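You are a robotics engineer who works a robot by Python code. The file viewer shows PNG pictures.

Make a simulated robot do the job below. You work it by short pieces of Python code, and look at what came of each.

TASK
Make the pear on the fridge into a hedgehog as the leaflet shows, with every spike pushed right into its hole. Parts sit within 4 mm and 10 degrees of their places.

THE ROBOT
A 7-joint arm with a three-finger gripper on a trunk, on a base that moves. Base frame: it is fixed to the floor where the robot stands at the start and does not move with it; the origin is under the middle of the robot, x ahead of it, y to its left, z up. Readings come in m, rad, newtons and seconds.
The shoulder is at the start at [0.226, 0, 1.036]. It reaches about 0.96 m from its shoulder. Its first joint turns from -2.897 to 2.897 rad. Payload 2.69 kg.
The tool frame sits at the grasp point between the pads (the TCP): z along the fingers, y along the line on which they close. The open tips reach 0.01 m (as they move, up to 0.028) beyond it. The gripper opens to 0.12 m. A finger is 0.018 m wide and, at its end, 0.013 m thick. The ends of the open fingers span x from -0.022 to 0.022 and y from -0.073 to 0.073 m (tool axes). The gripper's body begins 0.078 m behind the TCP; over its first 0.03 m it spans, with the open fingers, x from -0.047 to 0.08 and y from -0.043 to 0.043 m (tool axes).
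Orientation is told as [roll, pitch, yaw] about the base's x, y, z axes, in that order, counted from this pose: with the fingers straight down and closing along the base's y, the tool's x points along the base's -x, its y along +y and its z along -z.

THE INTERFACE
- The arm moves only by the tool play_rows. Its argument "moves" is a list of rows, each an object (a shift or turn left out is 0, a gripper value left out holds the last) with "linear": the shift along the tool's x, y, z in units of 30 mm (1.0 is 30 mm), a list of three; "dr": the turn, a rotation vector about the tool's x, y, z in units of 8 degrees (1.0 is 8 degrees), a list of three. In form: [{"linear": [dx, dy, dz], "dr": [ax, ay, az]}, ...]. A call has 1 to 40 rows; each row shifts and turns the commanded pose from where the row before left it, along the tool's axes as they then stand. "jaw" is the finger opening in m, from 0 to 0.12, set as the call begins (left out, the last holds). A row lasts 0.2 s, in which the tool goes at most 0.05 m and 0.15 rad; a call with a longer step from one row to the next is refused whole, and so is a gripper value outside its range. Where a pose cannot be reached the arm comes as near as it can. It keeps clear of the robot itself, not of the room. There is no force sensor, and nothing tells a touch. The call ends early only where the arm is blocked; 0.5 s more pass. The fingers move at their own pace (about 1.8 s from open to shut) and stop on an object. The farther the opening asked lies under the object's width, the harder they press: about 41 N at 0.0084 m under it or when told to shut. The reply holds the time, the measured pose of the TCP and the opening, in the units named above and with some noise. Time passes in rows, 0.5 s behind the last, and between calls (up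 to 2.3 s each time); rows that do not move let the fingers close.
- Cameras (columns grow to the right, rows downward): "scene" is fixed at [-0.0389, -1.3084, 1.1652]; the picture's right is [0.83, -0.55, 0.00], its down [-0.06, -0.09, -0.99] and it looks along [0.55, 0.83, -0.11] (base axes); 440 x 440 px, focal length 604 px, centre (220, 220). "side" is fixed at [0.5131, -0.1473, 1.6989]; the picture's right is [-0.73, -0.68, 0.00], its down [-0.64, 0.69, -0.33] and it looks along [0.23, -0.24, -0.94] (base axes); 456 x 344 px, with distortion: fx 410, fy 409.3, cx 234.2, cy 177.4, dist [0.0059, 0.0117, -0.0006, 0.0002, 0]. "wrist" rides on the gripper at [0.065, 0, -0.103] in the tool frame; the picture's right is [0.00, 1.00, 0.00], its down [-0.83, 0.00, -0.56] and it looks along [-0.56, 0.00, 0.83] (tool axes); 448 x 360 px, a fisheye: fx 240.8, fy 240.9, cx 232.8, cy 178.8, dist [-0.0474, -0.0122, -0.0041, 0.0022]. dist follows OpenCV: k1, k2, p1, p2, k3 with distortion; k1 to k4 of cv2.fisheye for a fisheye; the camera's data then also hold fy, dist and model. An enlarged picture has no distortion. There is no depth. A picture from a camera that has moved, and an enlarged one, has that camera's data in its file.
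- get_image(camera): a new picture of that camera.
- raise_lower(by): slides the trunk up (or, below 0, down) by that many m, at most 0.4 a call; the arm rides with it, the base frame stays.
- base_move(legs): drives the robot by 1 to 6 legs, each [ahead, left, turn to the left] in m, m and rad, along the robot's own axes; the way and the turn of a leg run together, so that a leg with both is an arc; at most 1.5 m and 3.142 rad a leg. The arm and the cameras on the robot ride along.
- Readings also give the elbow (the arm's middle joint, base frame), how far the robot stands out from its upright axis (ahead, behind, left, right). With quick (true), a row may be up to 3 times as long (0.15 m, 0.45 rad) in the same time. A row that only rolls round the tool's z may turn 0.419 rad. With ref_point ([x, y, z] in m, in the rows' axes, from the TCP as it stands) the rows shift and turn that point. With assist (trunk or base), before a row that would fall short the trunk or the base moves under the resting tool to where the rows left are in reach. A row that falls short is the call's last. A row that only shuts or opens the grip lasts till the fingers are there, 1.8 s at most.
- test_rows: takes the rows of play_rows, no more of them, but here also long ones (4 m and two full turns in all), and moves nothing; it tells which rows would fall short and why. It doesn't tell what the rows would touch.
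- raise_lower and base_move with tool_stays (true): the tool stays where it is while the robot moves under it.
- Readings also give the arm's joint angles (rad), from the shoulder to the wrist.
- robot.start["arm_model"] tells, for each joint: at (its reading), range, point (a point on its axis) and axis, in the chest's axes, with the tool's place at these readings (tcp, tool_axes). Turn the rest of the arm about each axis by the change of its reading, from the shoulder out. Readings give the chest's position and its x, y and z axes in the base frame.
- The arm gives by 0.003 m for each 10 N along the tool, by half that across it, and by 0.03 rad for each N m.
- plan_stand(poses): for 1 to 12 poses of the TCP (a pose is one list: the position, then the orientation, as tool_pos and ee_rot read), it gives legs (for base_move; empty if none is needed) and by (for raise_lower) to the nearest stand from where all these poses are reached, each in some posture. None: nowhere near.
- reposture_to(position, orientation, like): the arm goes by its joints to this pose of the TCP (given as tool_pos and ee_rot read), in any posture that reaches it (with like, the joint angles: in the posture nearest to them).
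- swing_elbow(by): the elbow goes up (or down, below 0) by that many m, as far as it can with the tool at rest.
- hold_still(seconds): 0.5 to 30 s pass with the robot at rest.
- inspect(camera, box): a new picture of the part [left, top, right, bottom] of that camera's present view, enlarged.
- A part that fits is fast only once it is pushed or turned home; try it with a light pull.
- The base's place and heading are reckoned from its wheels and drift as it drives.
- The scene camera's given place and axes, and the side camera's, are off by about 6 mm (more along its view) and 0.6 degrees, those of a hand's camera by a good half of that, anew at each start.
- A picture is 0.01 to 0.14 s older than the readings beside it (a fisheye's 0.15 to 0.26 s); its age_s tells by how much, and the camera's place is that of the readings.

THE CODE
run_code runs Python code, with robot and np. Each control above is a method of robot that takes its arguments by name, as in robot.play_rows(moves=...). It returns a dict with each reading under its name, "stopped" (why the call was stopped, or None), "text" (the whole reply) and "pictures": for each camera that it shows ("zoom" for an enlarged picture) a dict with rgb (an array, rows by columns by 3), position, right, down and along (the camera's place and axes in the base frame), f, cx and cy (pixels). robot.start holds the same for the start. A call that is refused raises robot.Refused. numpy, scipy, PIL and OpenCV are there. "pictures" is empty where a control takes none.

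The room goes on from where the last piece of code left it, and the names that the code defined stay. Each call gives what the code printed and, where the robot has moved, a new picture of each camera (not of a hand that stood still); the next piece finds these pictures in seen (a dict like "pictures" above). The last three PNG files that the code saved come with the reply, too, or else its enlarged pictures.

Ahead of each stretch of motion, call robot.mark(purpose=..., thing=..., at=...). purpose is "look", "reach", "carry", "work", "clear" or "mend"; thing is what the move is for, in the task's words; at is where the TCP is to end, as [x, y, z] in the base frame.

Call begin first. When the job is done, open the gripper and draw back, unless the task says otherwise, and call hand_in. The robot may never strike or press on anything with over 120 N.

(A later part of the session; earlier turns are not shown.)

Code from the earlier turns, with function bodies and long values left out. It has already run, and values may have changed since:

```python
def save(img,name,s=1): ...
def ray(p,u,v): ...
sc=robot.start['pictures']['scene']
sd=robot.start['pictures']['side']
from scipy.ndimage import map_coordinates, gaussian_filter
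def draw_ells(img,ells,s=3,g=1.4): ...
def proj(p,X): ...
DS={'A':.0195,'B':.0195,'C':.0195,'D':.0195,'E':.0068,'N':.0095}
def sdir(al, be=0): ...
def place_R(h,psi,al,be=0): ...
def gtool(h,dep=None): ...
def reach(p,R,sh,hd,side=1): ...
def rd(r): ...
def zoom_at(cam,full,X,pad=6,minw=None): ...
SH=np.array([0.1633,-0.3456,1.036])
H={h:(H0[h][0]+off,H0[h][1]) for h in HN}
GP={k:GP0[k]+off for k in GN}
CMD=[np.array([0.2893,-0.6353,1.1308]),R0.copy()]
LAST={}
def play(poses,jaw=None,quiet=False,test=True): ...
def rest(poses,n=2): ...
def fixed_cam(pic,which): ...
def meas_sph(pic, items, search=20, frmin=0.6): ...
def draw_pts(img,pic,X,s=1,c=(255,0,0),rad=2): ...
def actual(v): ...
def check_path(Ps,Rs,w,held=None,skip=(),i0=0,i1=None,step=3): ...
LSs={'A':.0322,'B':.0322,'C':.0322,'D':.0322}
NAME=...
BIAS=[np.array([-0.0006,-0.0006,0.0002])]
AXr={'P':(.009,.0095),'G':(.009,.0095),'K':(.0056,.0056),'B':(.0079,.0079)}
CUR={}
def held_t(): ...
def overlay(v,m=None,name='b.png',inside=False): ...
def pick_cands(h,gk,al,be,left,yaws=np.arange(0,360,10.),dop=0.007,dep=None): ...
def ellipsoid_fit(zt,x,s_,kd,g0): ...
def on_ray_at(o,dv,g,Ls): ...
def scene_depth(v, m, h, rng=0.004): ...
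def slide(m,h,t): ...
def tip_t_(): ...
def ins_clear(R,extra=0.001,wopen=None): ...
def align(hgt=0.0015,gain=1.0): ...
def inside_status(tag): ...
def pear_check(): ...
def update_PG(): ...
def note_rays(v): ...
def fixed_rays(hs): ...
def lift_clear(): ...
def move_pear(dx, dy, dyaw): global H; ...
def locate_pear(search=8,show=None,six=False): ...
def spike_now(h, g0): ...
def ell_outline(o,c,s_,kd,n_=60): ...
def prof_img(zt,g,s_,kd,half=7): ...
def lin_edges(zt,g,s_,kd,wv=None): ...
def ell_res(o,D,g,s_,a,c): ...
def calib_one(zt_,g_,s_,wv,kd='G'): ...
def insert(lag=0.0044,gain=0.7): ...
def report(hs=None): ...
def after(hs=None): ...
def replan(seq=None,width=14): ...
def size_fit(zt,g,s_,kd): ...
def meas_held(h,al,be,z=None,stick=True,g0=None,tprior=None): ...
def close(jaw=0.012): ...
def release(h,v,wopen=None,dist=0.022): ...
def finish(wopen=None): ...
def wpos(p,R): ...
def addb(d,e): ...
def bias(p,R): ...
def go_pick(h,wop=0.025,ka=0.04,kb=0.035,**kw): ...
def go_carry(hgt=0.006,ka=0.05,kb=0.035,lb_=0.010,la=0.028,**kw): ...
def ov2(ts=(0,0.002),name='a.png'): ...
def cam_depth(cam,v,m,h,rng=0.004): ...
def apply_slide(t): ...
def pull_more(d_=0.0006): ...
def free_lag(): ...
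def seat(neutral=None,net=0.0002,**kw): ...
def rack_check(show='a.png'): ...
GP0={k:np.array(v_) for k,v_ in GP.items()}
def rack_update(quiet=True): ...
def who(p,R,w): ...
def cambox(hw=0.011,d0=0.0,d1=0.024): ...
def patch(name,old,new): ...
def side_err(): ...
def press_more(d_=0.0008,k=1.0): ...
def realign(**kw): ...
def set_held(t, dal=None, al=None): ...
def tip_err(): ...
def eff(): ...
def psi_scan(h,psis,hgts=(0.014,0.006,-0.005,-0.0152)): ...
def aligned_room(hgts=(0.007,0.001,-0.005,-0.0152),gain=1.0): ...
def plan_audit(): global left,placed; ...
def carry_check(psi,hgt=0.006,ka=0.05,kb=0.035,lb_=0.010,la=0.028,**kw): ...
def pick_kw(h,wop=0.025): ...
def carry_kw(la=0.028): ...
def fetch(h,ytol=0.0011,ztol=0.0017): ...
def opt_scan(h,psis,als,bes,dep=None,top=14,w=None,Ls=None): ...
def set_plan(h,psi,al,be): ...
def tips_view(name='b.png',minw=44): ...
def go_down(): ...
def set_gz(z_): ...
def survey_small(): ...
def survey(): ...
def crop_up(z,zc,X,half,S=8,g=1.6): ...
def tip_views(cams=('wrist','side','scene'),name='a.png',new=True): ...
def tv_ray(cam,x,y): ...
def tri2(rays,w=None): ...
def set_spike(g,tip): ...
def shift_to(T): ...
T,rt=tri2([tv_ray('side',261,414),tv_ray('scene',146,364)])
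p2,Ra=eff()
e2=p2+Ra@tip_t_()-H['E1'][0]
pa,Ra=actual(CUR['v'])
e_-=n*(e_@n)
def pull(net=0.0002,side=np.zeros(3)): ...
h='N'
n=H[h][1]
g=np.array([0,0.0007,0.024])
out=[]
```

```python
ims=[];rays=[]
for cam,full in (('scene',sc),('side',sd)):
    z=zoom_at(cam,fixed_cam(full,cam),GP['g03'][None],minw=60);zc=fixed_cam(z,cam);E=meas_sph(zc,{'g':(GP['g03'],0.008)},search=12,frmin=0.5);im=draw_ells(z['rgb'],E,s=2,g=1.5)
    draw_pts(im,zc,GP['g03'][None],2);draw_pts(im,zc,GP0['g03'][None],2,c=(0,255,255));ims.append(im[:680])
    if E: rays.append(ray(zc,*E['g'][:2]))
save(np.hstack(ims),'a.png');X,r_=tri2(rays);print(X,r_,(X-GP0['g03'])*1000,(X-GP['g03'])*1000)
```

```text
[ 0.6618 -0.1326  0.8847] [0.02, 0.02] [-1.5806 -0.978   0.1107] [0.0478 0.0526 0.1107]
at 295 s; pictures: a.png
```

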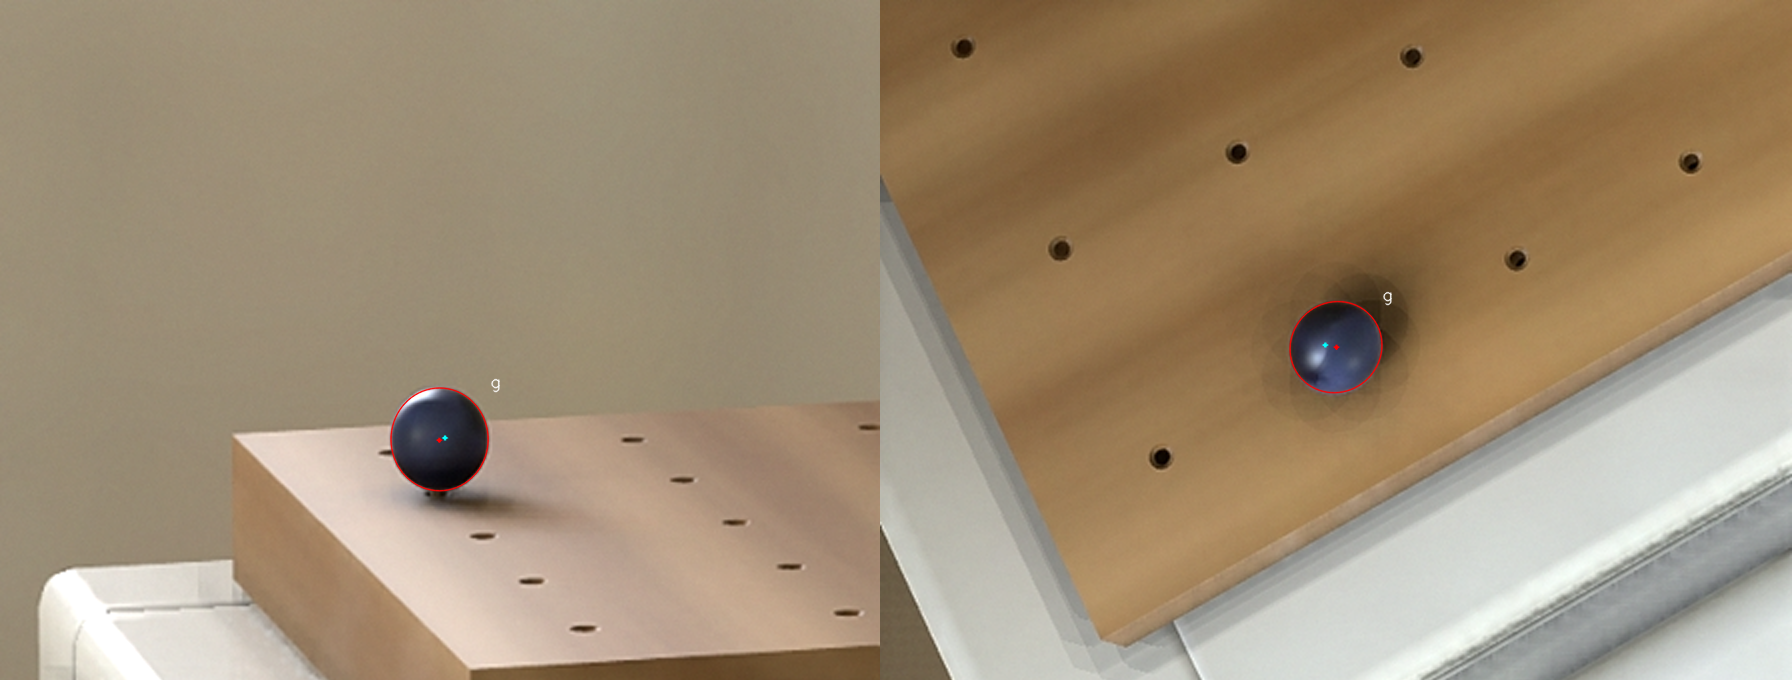

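```python
GP['g03']=X;fc=fixed_cam(sd,'side');zr=0.8759;A=[];B=[];ks=[]
for k in GP0:
    if k=='g03': continue
    c=np.r_[GP0[k][:2],zr];z=zoom_at('side',fc,c[None],minw=74);zc=fixed_cam(z,'side');u=proj(zc,c)[0];im=gaussian_filter(z['rgb'].astype(float).sum(2),1.0)
    y0,x0=int(u[1]),int(u[0]);W_w=im[y0-16:y0+17,x0-16:x0+17];wt=np.clip(np.median(W_w)*0.8-W_w,0,None);yy,xx=np.mgrid[y0-16:y0+17,x0-16:x0+17]
    uu=np.array([(xx*wt).sum(),(yy*wt).sum()])/wt.sum()+0.5;o,dv=ray(zc,*uu);q_=o+dv*(zr-o[2])/dv[2];A.append(c[:2]);B.append((q_-c)[:2]);ks.append(k)
A=np.array(A);B=np.array(B);c0=GP0['g03'][:2];M=np.zeros((2*len(A),3));M[0::2,0]=1;M[1::2,1]=1;M[0::2,2]=-(A[:,1]-c0[1]);M[1::2,2]=A[:,0]-c0[0]
x_=np.linalg.lstsq(M,B.ravel(),rcond=None)[0];print('rack shift at nose (mm), yaw (deg)',x_[:2]*1000,np.degrees(x_[2]),'rms',np.std(B.ravel()-M@x_)*1000)
save(np.zeros((8,8,3),np.uint8),'a.png')
```

```text
rack shift at nose (mm), yaw (deg) [-2.152   0.2093] -0.08462428807157248 rms 0.1222786480555693
at 295 s; pictures: a.png
```

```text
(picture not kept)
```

```python
GP0['g03']=GP['g03']-np.array([0.0002,-0.0007,0]);set_plan('N',178,10,0);CUR['dep']=0.0015
e=go_pick('N',wop=0.022,**pick_kw('N',0.022));after();print(e);tips_view()
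```

```text
pick reach (array([0.3743]), array([[-1.2339,  1.7517,  1.4961,  1.496 ,  1.222 ,  1.6329, -1.7188]])) {'fing-grape': (210.0, 0), 'fing-env': (1.8, 0), 'body': (102.6, 0)}
 reach arc (9, {'ka': 0.09, 'kb': 0.06})
N g03 reach {'fing-grape': (11.6, 0), 'fing-env': (3.3, 257), 'body': (53.7, 27)} bias [ 0.1 -2.  -0.2]
t 298.2 rows 18 stop None err(mm) [0.4 0.7 1.6] rot(mrad) [ 5.2  4.2 -5.6] w 22.5 q [-1.23  1.82  1.57  1.48  1.15  1.58 -1.68] chest [ 0.0624 -0.347   1.035 ]
 grape in tool [-1.31  0.23 27.09] +-1.20 n 1 maxres 0.0 act-cmd [ 0.86 -0.7   0.65]
 pear shift [ 0.04  0.02 -0.96] +- [0.09 0.08 1.16] n 29 side 18 maxres 1.3
  E1 height 5.90 sag -0.13 side 0.29 rays 5
[-0.0013 -0.0005  0.0011]
at 298 s; pictures: scene, wrist, side, a.png, b.png
```

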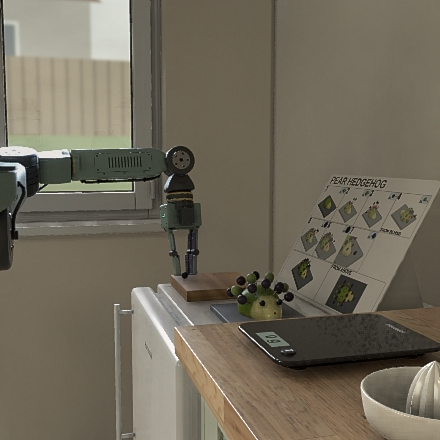

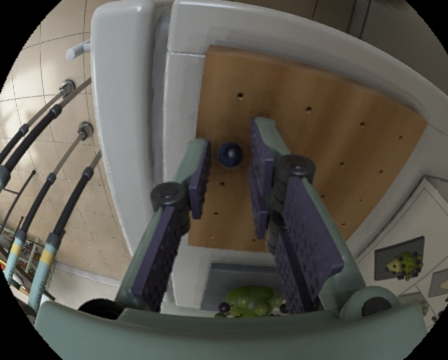

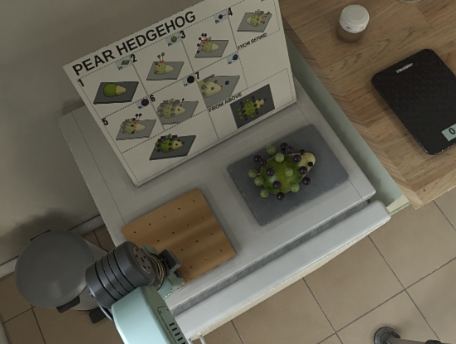

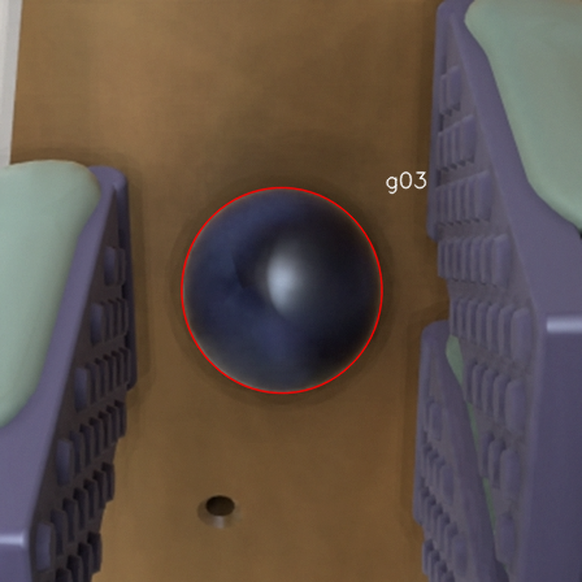

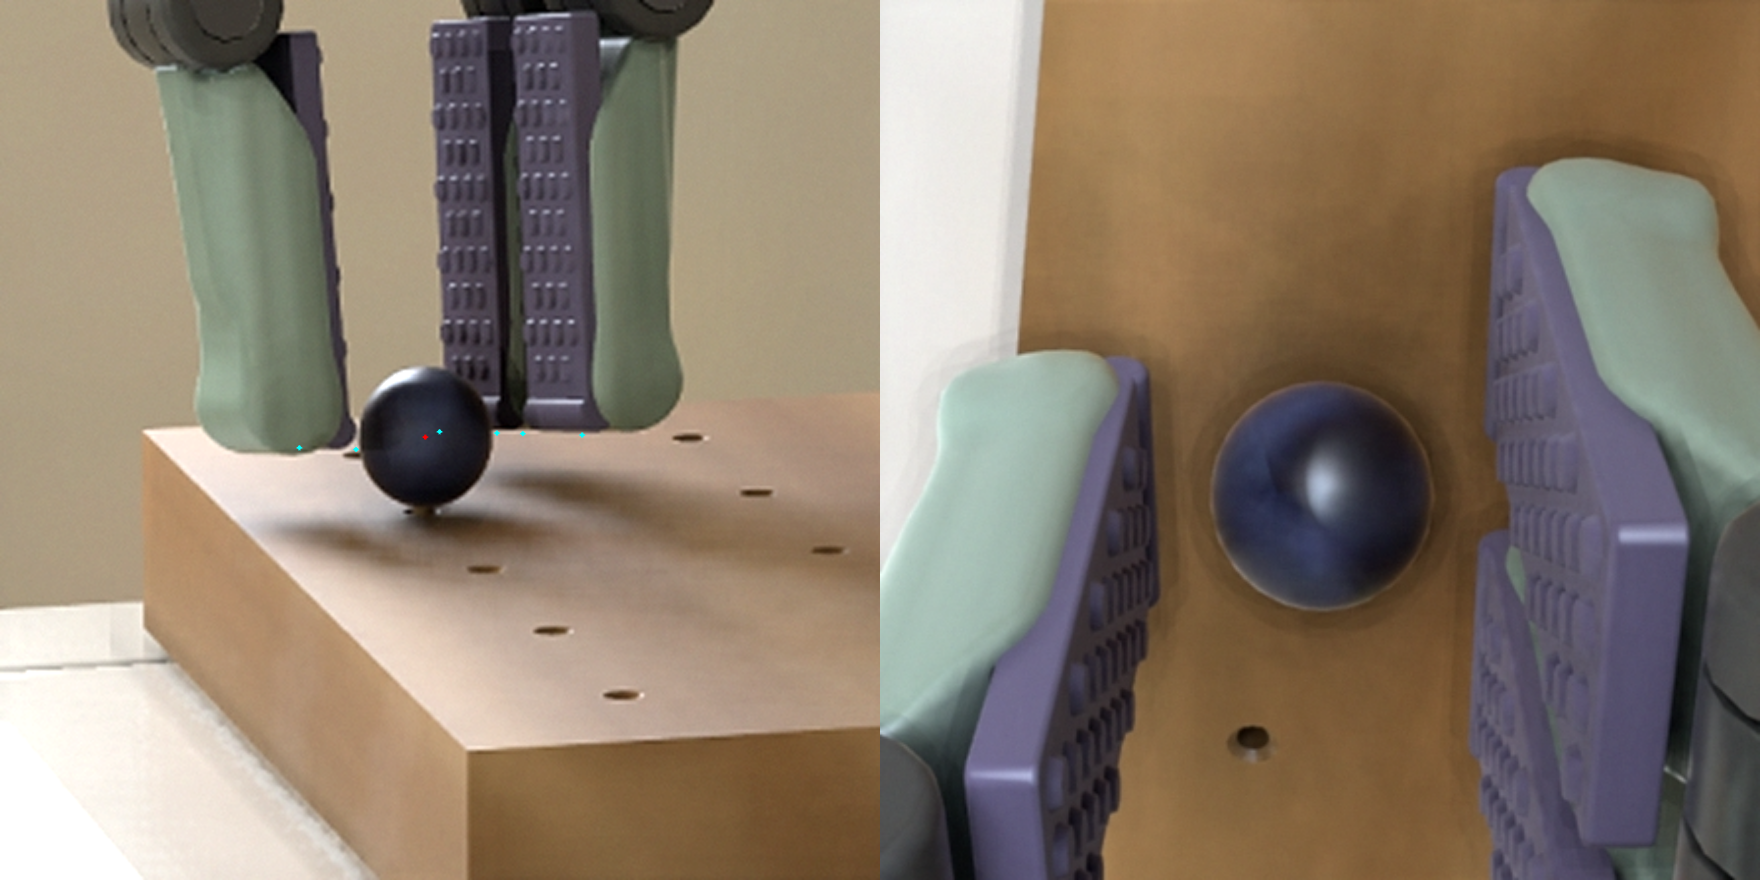

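```python
CUR['gt']=gtool('N',0.0035);CUR['e']=np.array([-0.0011,-0.0004,0.003])
robot.mark(purpose="reach",thing=NAME['N'],at=[float(a) for a in CMD[0]+CUR['Ra']@CUR['e']])
print(go_down());tips_view()
```

```text
t 299.1 rows 4 stop None err(mm) [1.8 0.8 1.4] rot(mrad) [ 4.9  2.3 -5.3] w 22.5 q [-1.23  1.8   1.55  1.49  1.18  1.59 -1.69] chest [ 0.0629 -0.3458  1.0353]
 grape in tool [ 0.74 -0.18 24.6 ] +-1.31 n 1 maxres 0.0 act-cmd [ 1.52 -1.69  1.33]
[ 0.0007 -0.0009  0.0006]
at 299 s; pictures: scene, wrist, side, b.png
```

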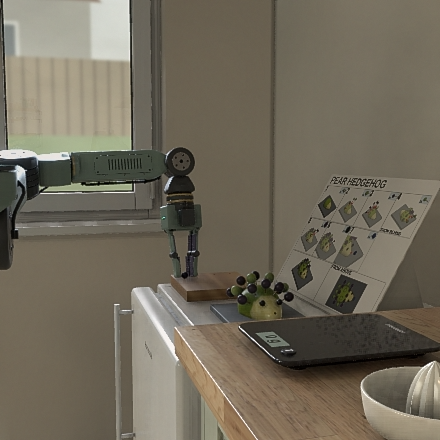

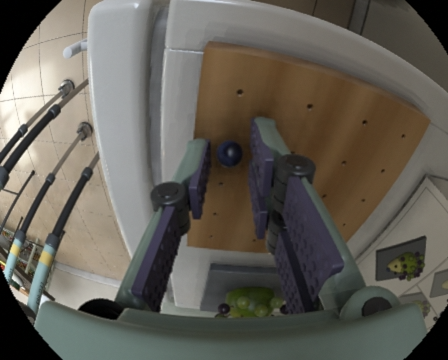

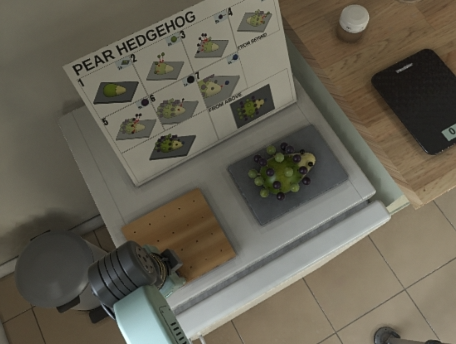

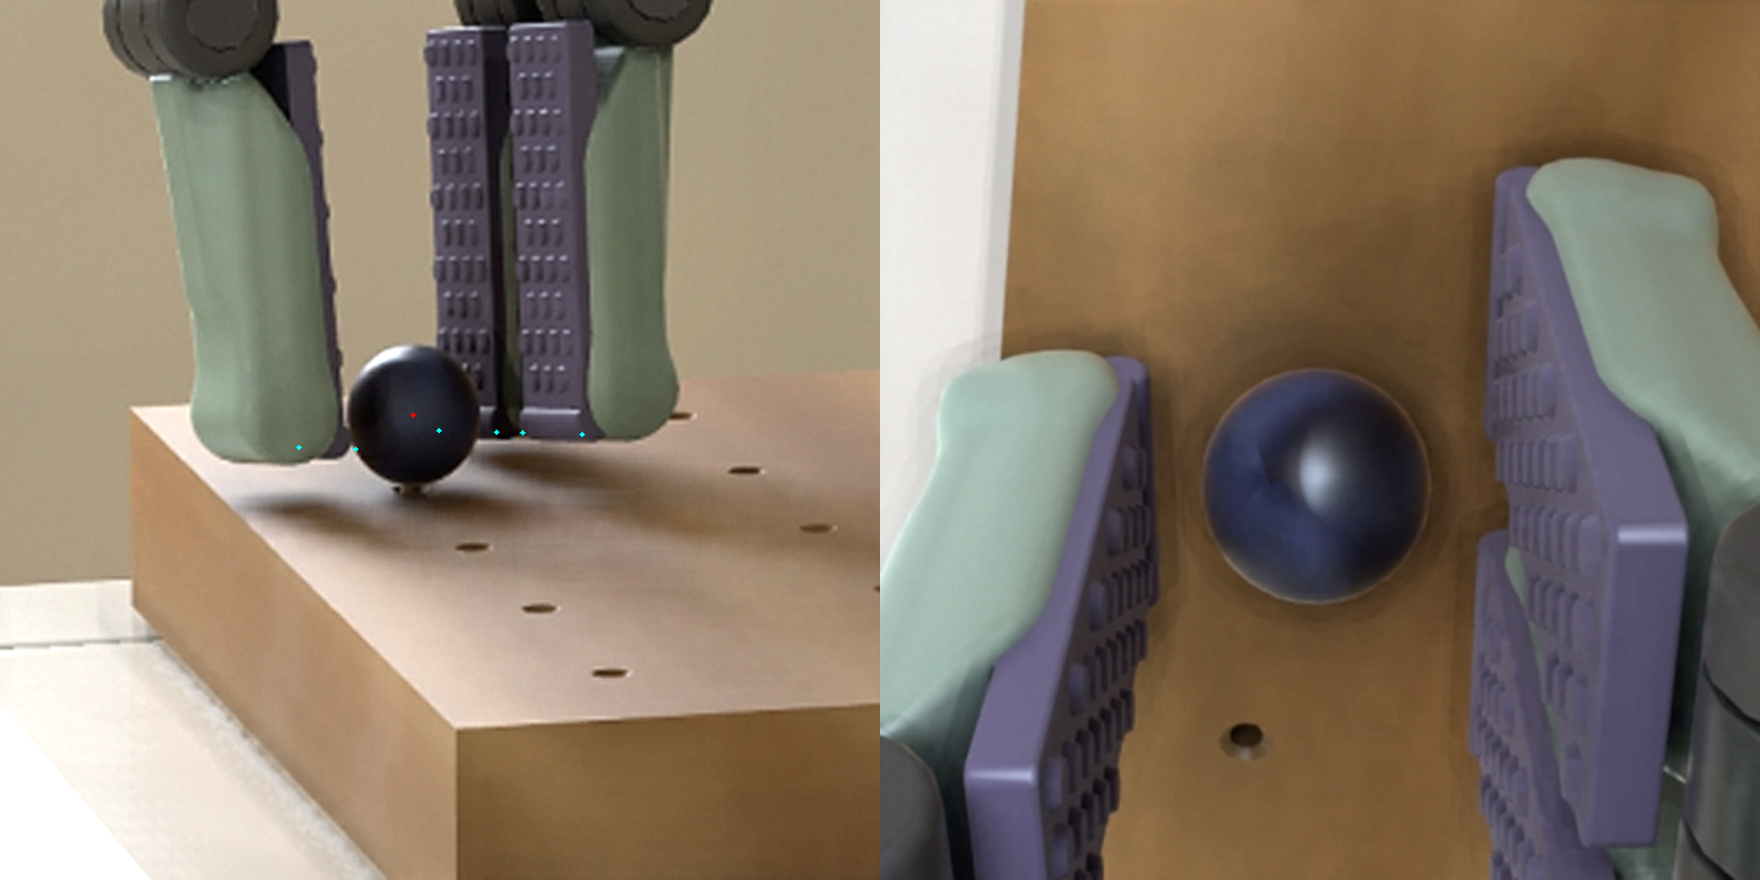

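```python
set_gz(0.0236);close(0.010);assert 0.012<LAST['d']['gripper_width']<0.0165
kw=carry_kw(0.024);CUR['s']=sdir(np.radians(12.5),np.radians(-2.5));psi_scan('N',range(165,195,5),hgts=(0.016,0.006,-0.005,-0.0117));print(carry_check(178,hgt=0.007,**kw))
```

```text
g [ 1.26 -0.17 23.6 ]
t 300.7 rows 1 stop None err(mm) [1.7 0.8 1.4] rot(mrad) [ 4.2 -2.6 -7.4] w 14.5 q [-1.24  1.8   1.55  1.49  1.17  1.59 -1.69] chest [ 0.063  -0.3457  1.0353]
 closed: g by plane [ 0.45  0.66 23.74] size-plane -0.82
 carry arc (10, {'ka': 0.1, 'kb': 0.1, 'lb_': 0.02, 'la': 0.024})
165 nom [6.2, 4.8, 18.2] (6.2, 'E1', 1) worst [5.6, 4.2, 12.8] reach [0.1]
170 nom [5.8, 4.4, 20.5] (5.8, 'E1', 1) worst [5.1, 4.4, 15.0] reach [0.11]
175 nom [5.4, 4.7, 23.0] (5.4, 'E1', 1) worst [4.6, 4.0, 17.4] reach [0.11]
180 nom [5.0, 4.8, 23.5] (5.0, 'E1', 1) worst [4.2, 4.3, 18.0] reach [0.12]
185 nom [4.7, 4.6, 20.1] (4.7, 'E1', 1) worst [3.8, 4.2, 14.7] reach [0.12]
190 nom [4.6, 4.9, 16.8] (4.6, 'E1', 1) worst [3.6, 4.5, 11.5] reach [0.11]
({'fing-grape': (23.4, 257), 'fing-env': (8.0, 9), 'body': (35.0, 257), 'spike-grape': (20.6, 150), 'spike-env(mid)': (43.9, 210)}, 20, 'every row is in reach')
at 301 s; pictures: scene, wrist, side, 1641_zoom.png
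```

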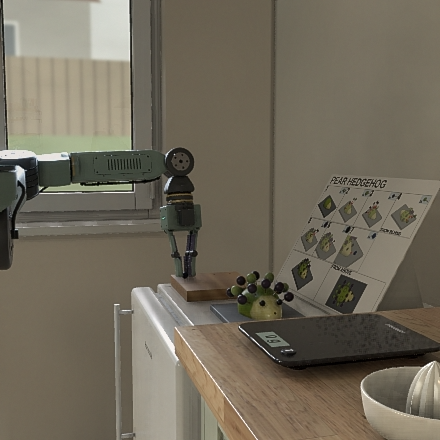

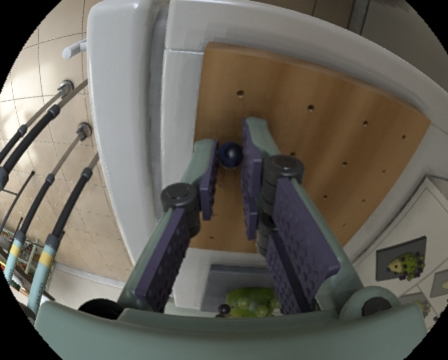

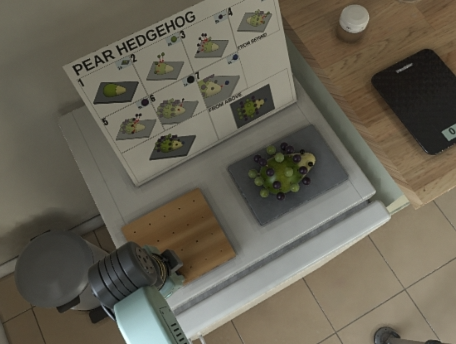

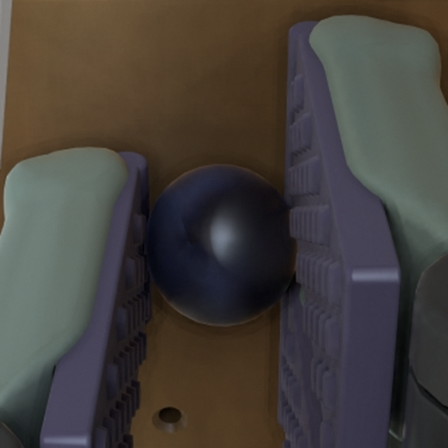

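```python
CUR['psi']=np.radians(178);CUR['be']=np.radians(-2);e=go_carry(hgt=0.007,**kw);tip_views()
```

```text
N carry {'fing-grape': (23.4, 257), 'fing-env': (8.0, 9), 'body': (35.4, 257), 'spike-grape': (20.6, 150), 'spike-env(mid)': (43.9, 210)} expect [12.6 -2.9] bias [-0.3 -0.4  0.8]
t 304.9 rows 20 stop None err(mm) [ 2.  -0.1 -3.1] rot(mrad) [ 3.7 -1.4 -6.3] w 13.8 q [-0.08  2.04  1.88  1.72  1.46  1.91 -2.67] chest [ 0.0619 -0.3466  1.0362]
 outline offset [-0.05 -0.5  -0.03]
 g moved [-0.05 -0.5  -0.03] size-prior 3.78
 held g [ 0.39  0.16 23.71] al,be [12.6 -2.9]  tip height 3.30 lateral(tool) [-2.1   0.59  0.5 ] |2.24| angle 0.4
 marks 10 of 10 maxres 1.7 sig 0.19 act-cmd [ 1.06  0.98 -3.14]
at 305 s; pictures: scene, wrist, side, b.png, a.png
```

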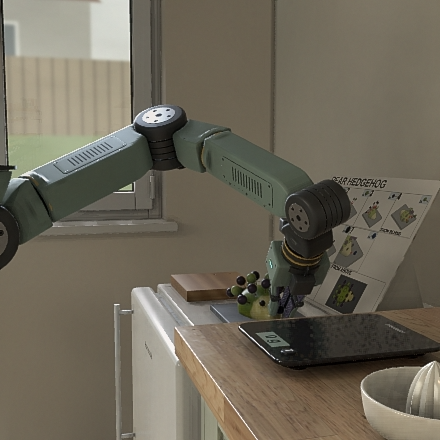

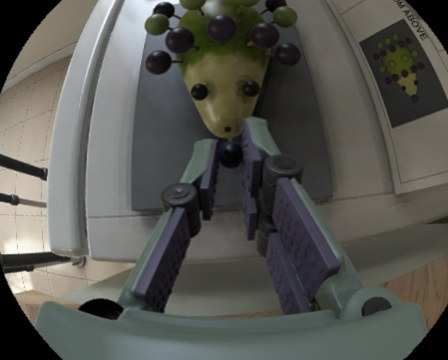

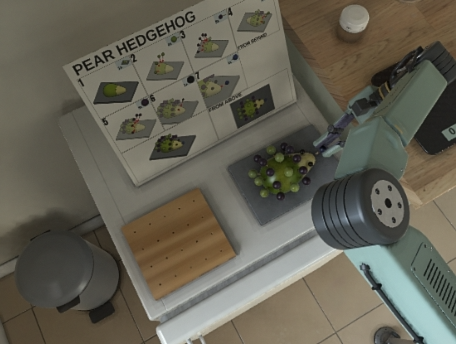

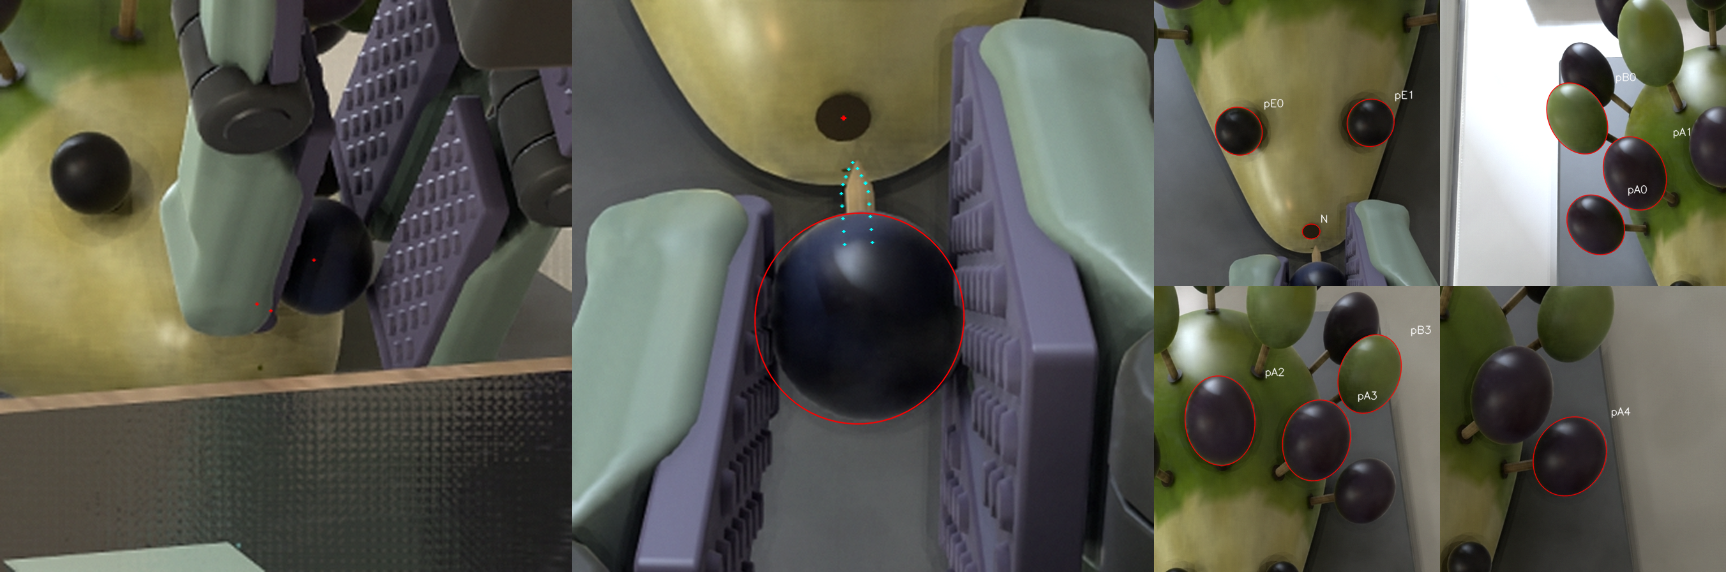

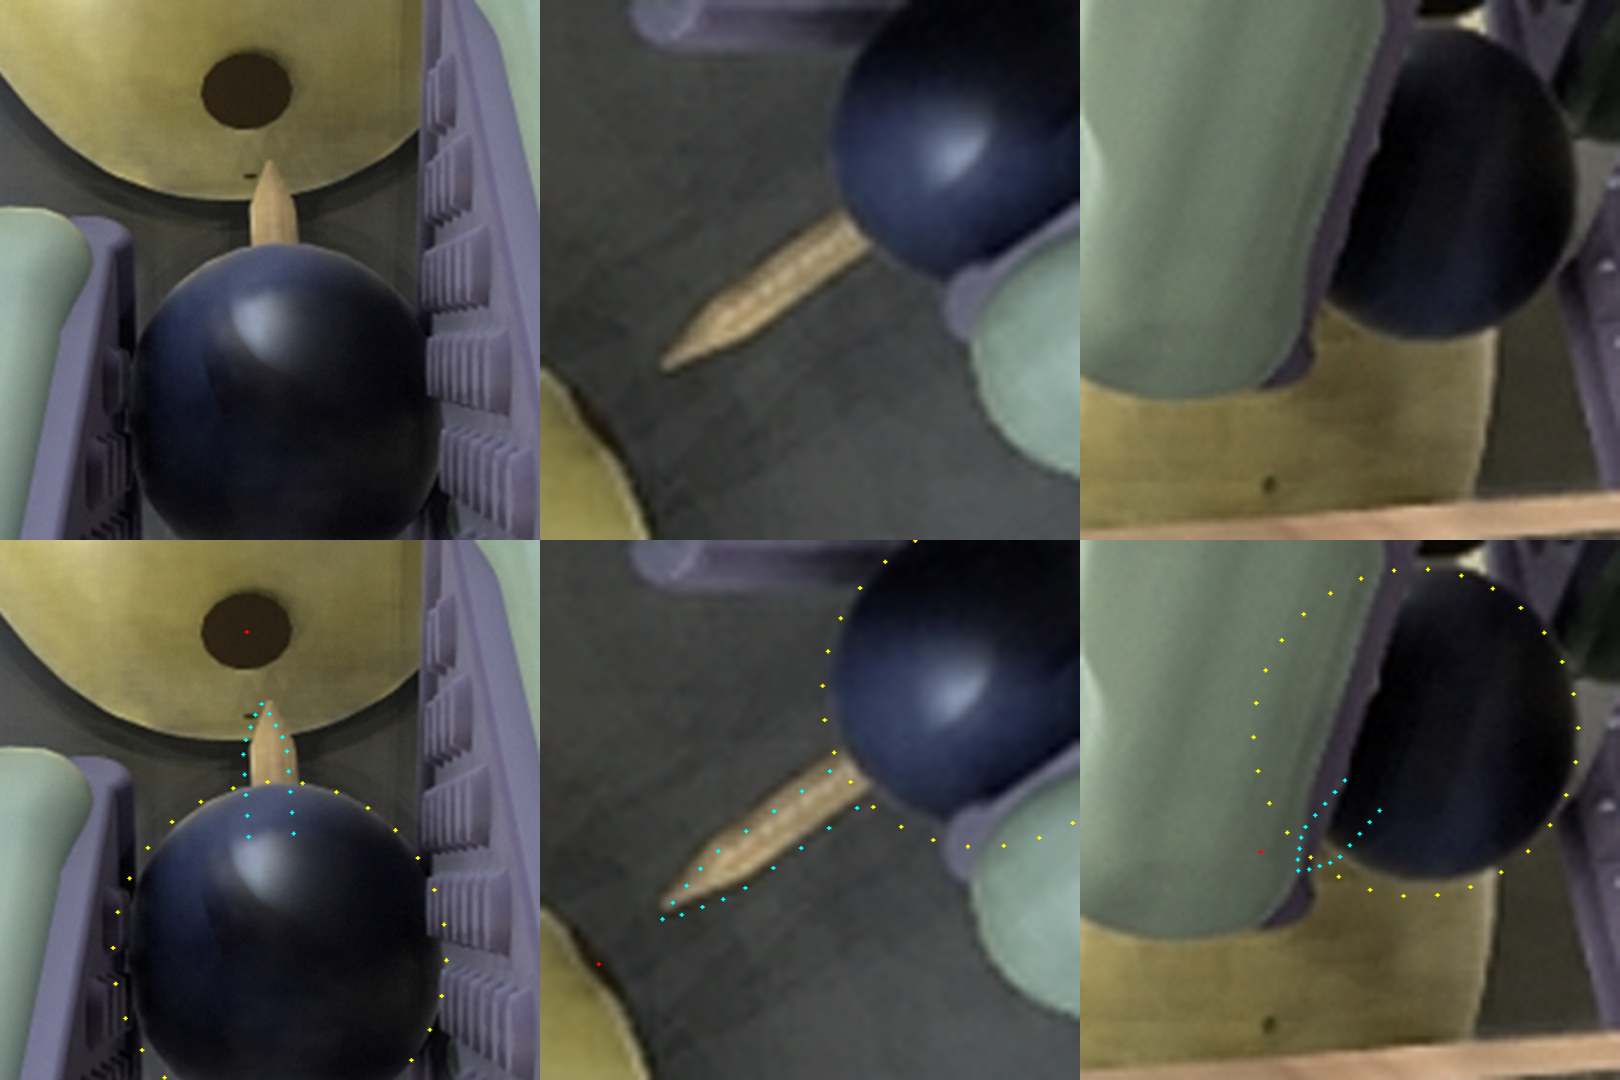

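```python
pa,Ra=actual(CUR['v'])
T,rt=tri2([tv_ray('wrist',269,160),tv_ray('side',121,369)],[2,1]);G,rg=tri2([tv_ray('wrist',288,404),tv_ray('scene',340,184),tv_ray('side',452,122)],[2,1,0.4])
tt=(T-pa)@Ra;gg=(G-pa)@Ra;print(tt*1000,rt,gg*1000,rg,np.linalg.norm(tt-gg)*1000)
set_spike(gg,tt);DS['N']=0.008;tip_views(new=False);aligned_room((0.002,DS['N']-LSs['N']-0.0003));print(CUR['errs'],BIAS[0],bias(CMD[0],CMD[1]))
```

```text
[ 5.074  -0.4628 42.5234] [0.01, 0.02] [ 0.9233  0.5454 23.5312] [0.08, 0.18, 0.57] 19.46654408683356
 held g [ 0.92  0.55 23.53] al,be [12.3 -3. ]  tip height 3.61 lateral(tool) [-1.66  0.94  0.42] |1.95| angle 0.2
 Ls 19.47
0.002 [(18.4, 'E1', 1), (23.5, 'E0', 0), (27.5, 'E0', 1)] {'fing-grape': (18.4, 0), 'fing-env': (15.0, 0), 'body': (31.4, 0)}
-0.01176654408683356 [(5.1, 'E1', 1), (13.3, 'E0', 0), (19.8, 'E0', 1)] {'fing-grape': (5.1, 0), 'fing-env': (3.9, 0), 'body': (23.7, 0)}
[array([ 0.0013,  0.001 , -0.003 ])] [-0.0003 -0.0004  0.0008] [ 0.0004  0.0003 -0.0011]
at 305 s; pictures: a.png
```

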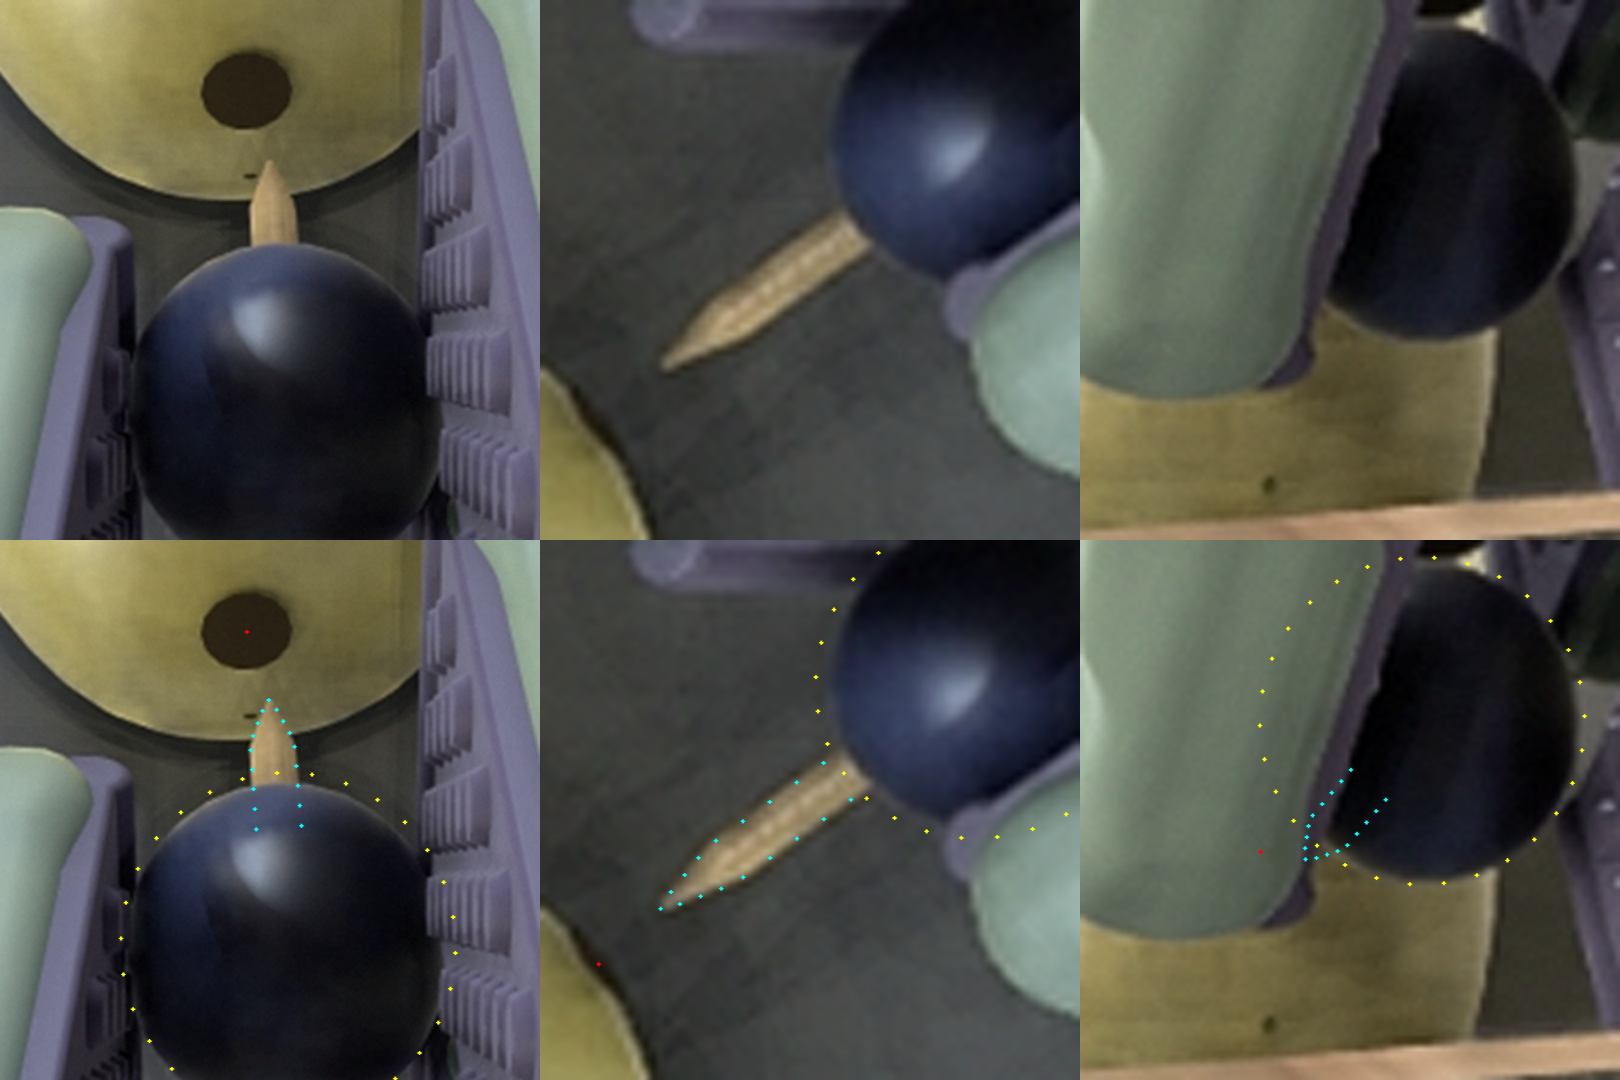

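```python
BIAS[0]=bias(CMD[0],CMD[1]);AXr['B']=(0.0075,0.00795);realign(hgt=0.0015,gain=0.5);tip_views(('wrist','side'))
```

```text
clearance when in {'fing-grape': (4.5, 17), 'fing-env': (3.2, 17), 'body': (23.4, 17)}
t 305.8 rows 4 stop None err(mm) [-0.3  0.1 -2.5] rot(mrad) [ 2.7 -2.1 -7.8] w 13.8 q [-0.09  2.05  1.87  1.74  1.46  1.91 -2.68] chest [ 0.0619 -0.3465  1.0362]
 outline offset [-0.2  -0.01 -0.1 ]
 g moved [0. 0. 0.] size-prior -2.12
 held g [ 0.92  0.55 23.53] al,be [12.3 -3. ]  tip height 2.76 lateral(tool) [ 0.95 -0.08 -0.21] |0.98| angle 0.2
 marks 9 of 9 maxres 1.5 sig 0.29 act-cmd [ 0.65  0.86 -1.27]
at 306 s; pictures: scene, wrist, side, b.png, a.png
```

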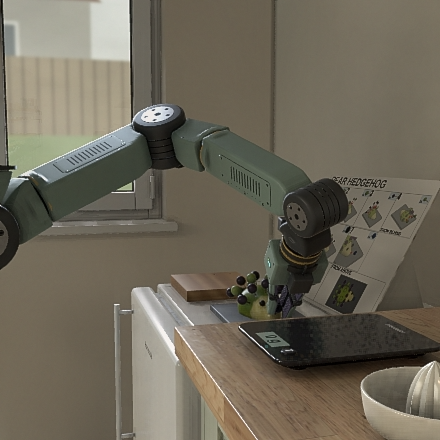

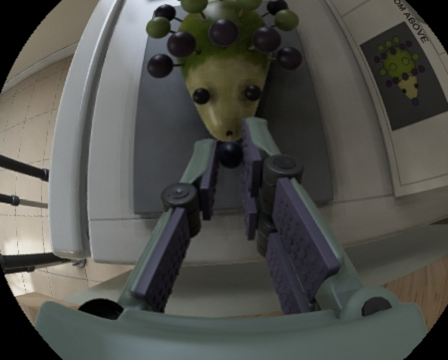

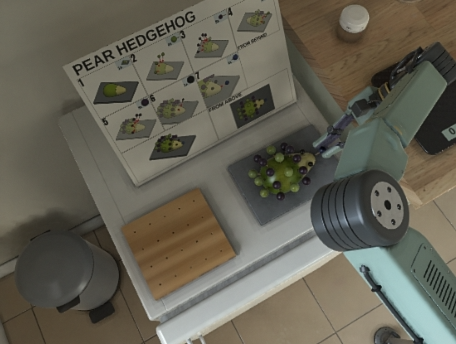

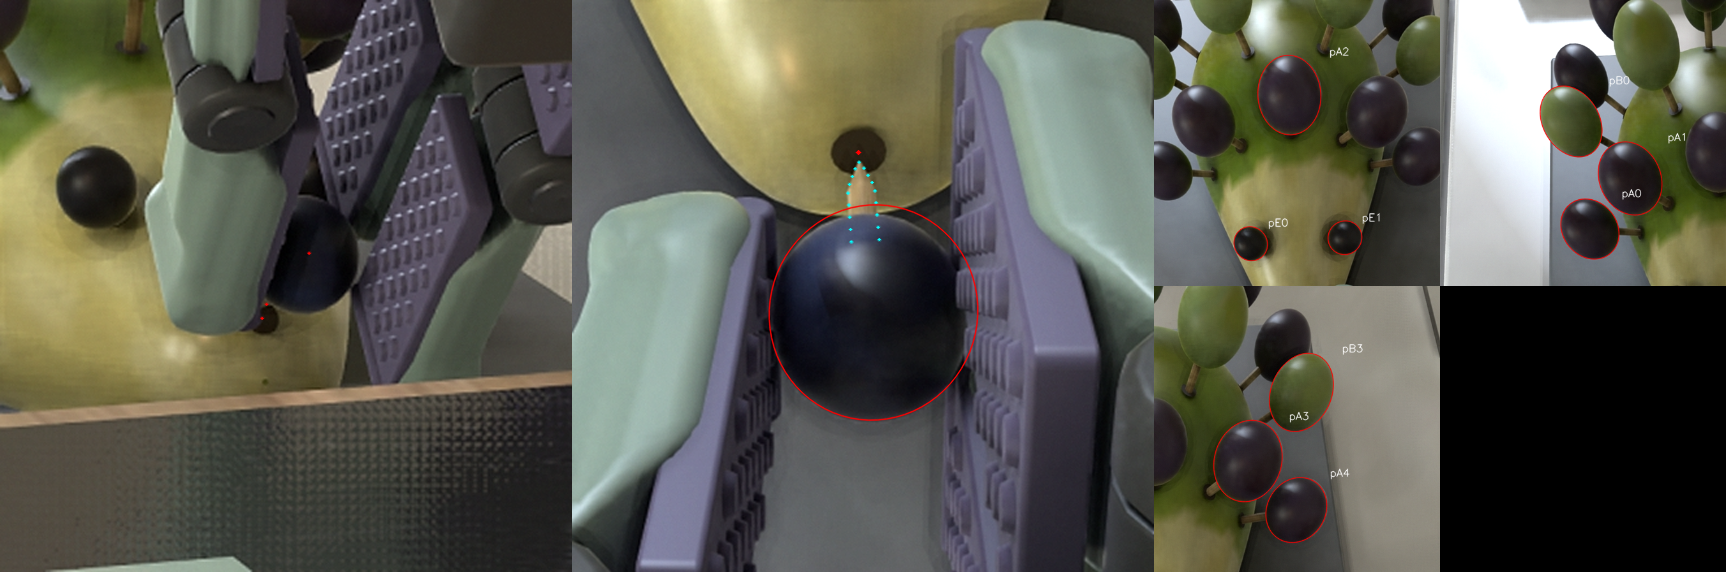

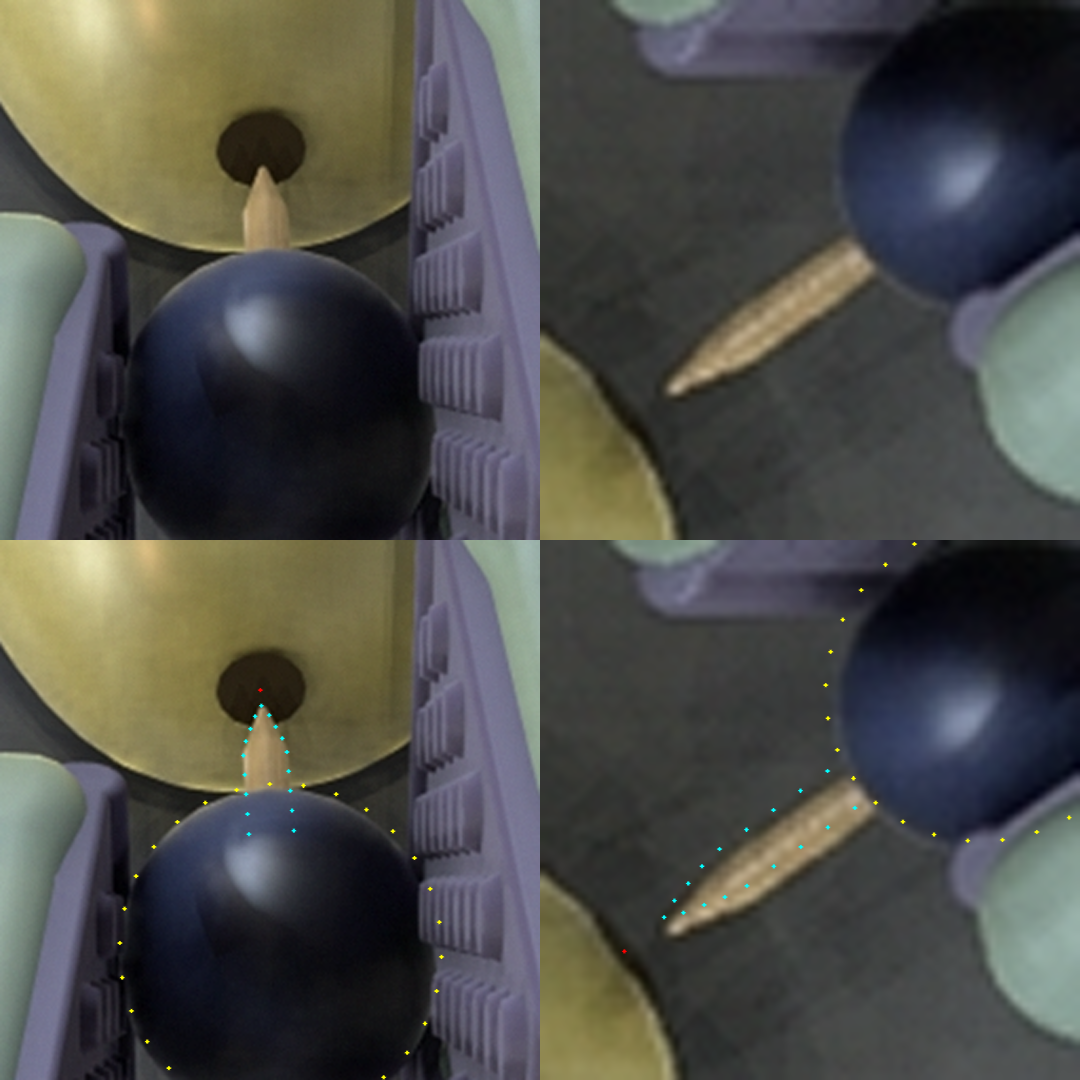

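```python
v=CUR['v'];pa,Ra=actual(v);shift_to(pa+Ra@(tip_t_()+[0,-0.0004,0]));CUR['errs'].append(CUR['errs'][-1]);CUR['errs'].append(CUR['errs'][-1])
p2,Ra=eff();n=H['N'][1];e2=p2+Ra@tip_t_()-H['N'][0];l=(e2-n*(e2@n))@Ra;print('to correct',np.round(l*1000,2),'neutral',CUR['emean']@n);assert np.linalg.norm(l)<0.0013
insert(lag=0.0046,gain=0.5);print(locate_pear(search=10));tip_views(('wrist','side'))
```

```text
shift [ 0.  -0.4 -0. ]
 held g [ 0.92  0.55 23.53] al,be [12.3 -3. ]  tip height 2.74 lateral(tool) [ 0.95 -0.48 -0.24] |1.09| angle 0.2
to correct [ 0.6  -0.31 -0.15] neutral -0.0017543393017399648
 clearance when in {'fing-grape': (4.5, 17), 'fing-env': (3.2, 17), 'body': (23.4, 17)} free lag -1.58
t 307.7 rows 9 stop None err(mm) [-2.2 -2.9  1.2] rot(mrad) [-0.6  2.2 -7.7] w 13.8 q [-0.11  2.04  1.88  1.75  1.47  1.89 -2.67] chest [ 0.0618 -0.3468  1.0362]
 pressed: grape height 7.99 (ray 7.50) lateral 0.93 | hand 7.61 cmd 4.85 lag 2.75 | slip [-0.5 -0.  -0.3] marks 9 maxres 1.7 sig 0.25
 pear shift [ 0.02  0.05 -1.11] +- [0.09 0.09 1.67] n 25 side 18 maxres 2.0
(array([ 0.    ,  0.    , -0.0011]), array([0.0001, 0.0001, 0.0017]))
at 308 s; pictures: scene, wrist, side, c.png, a.png
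```

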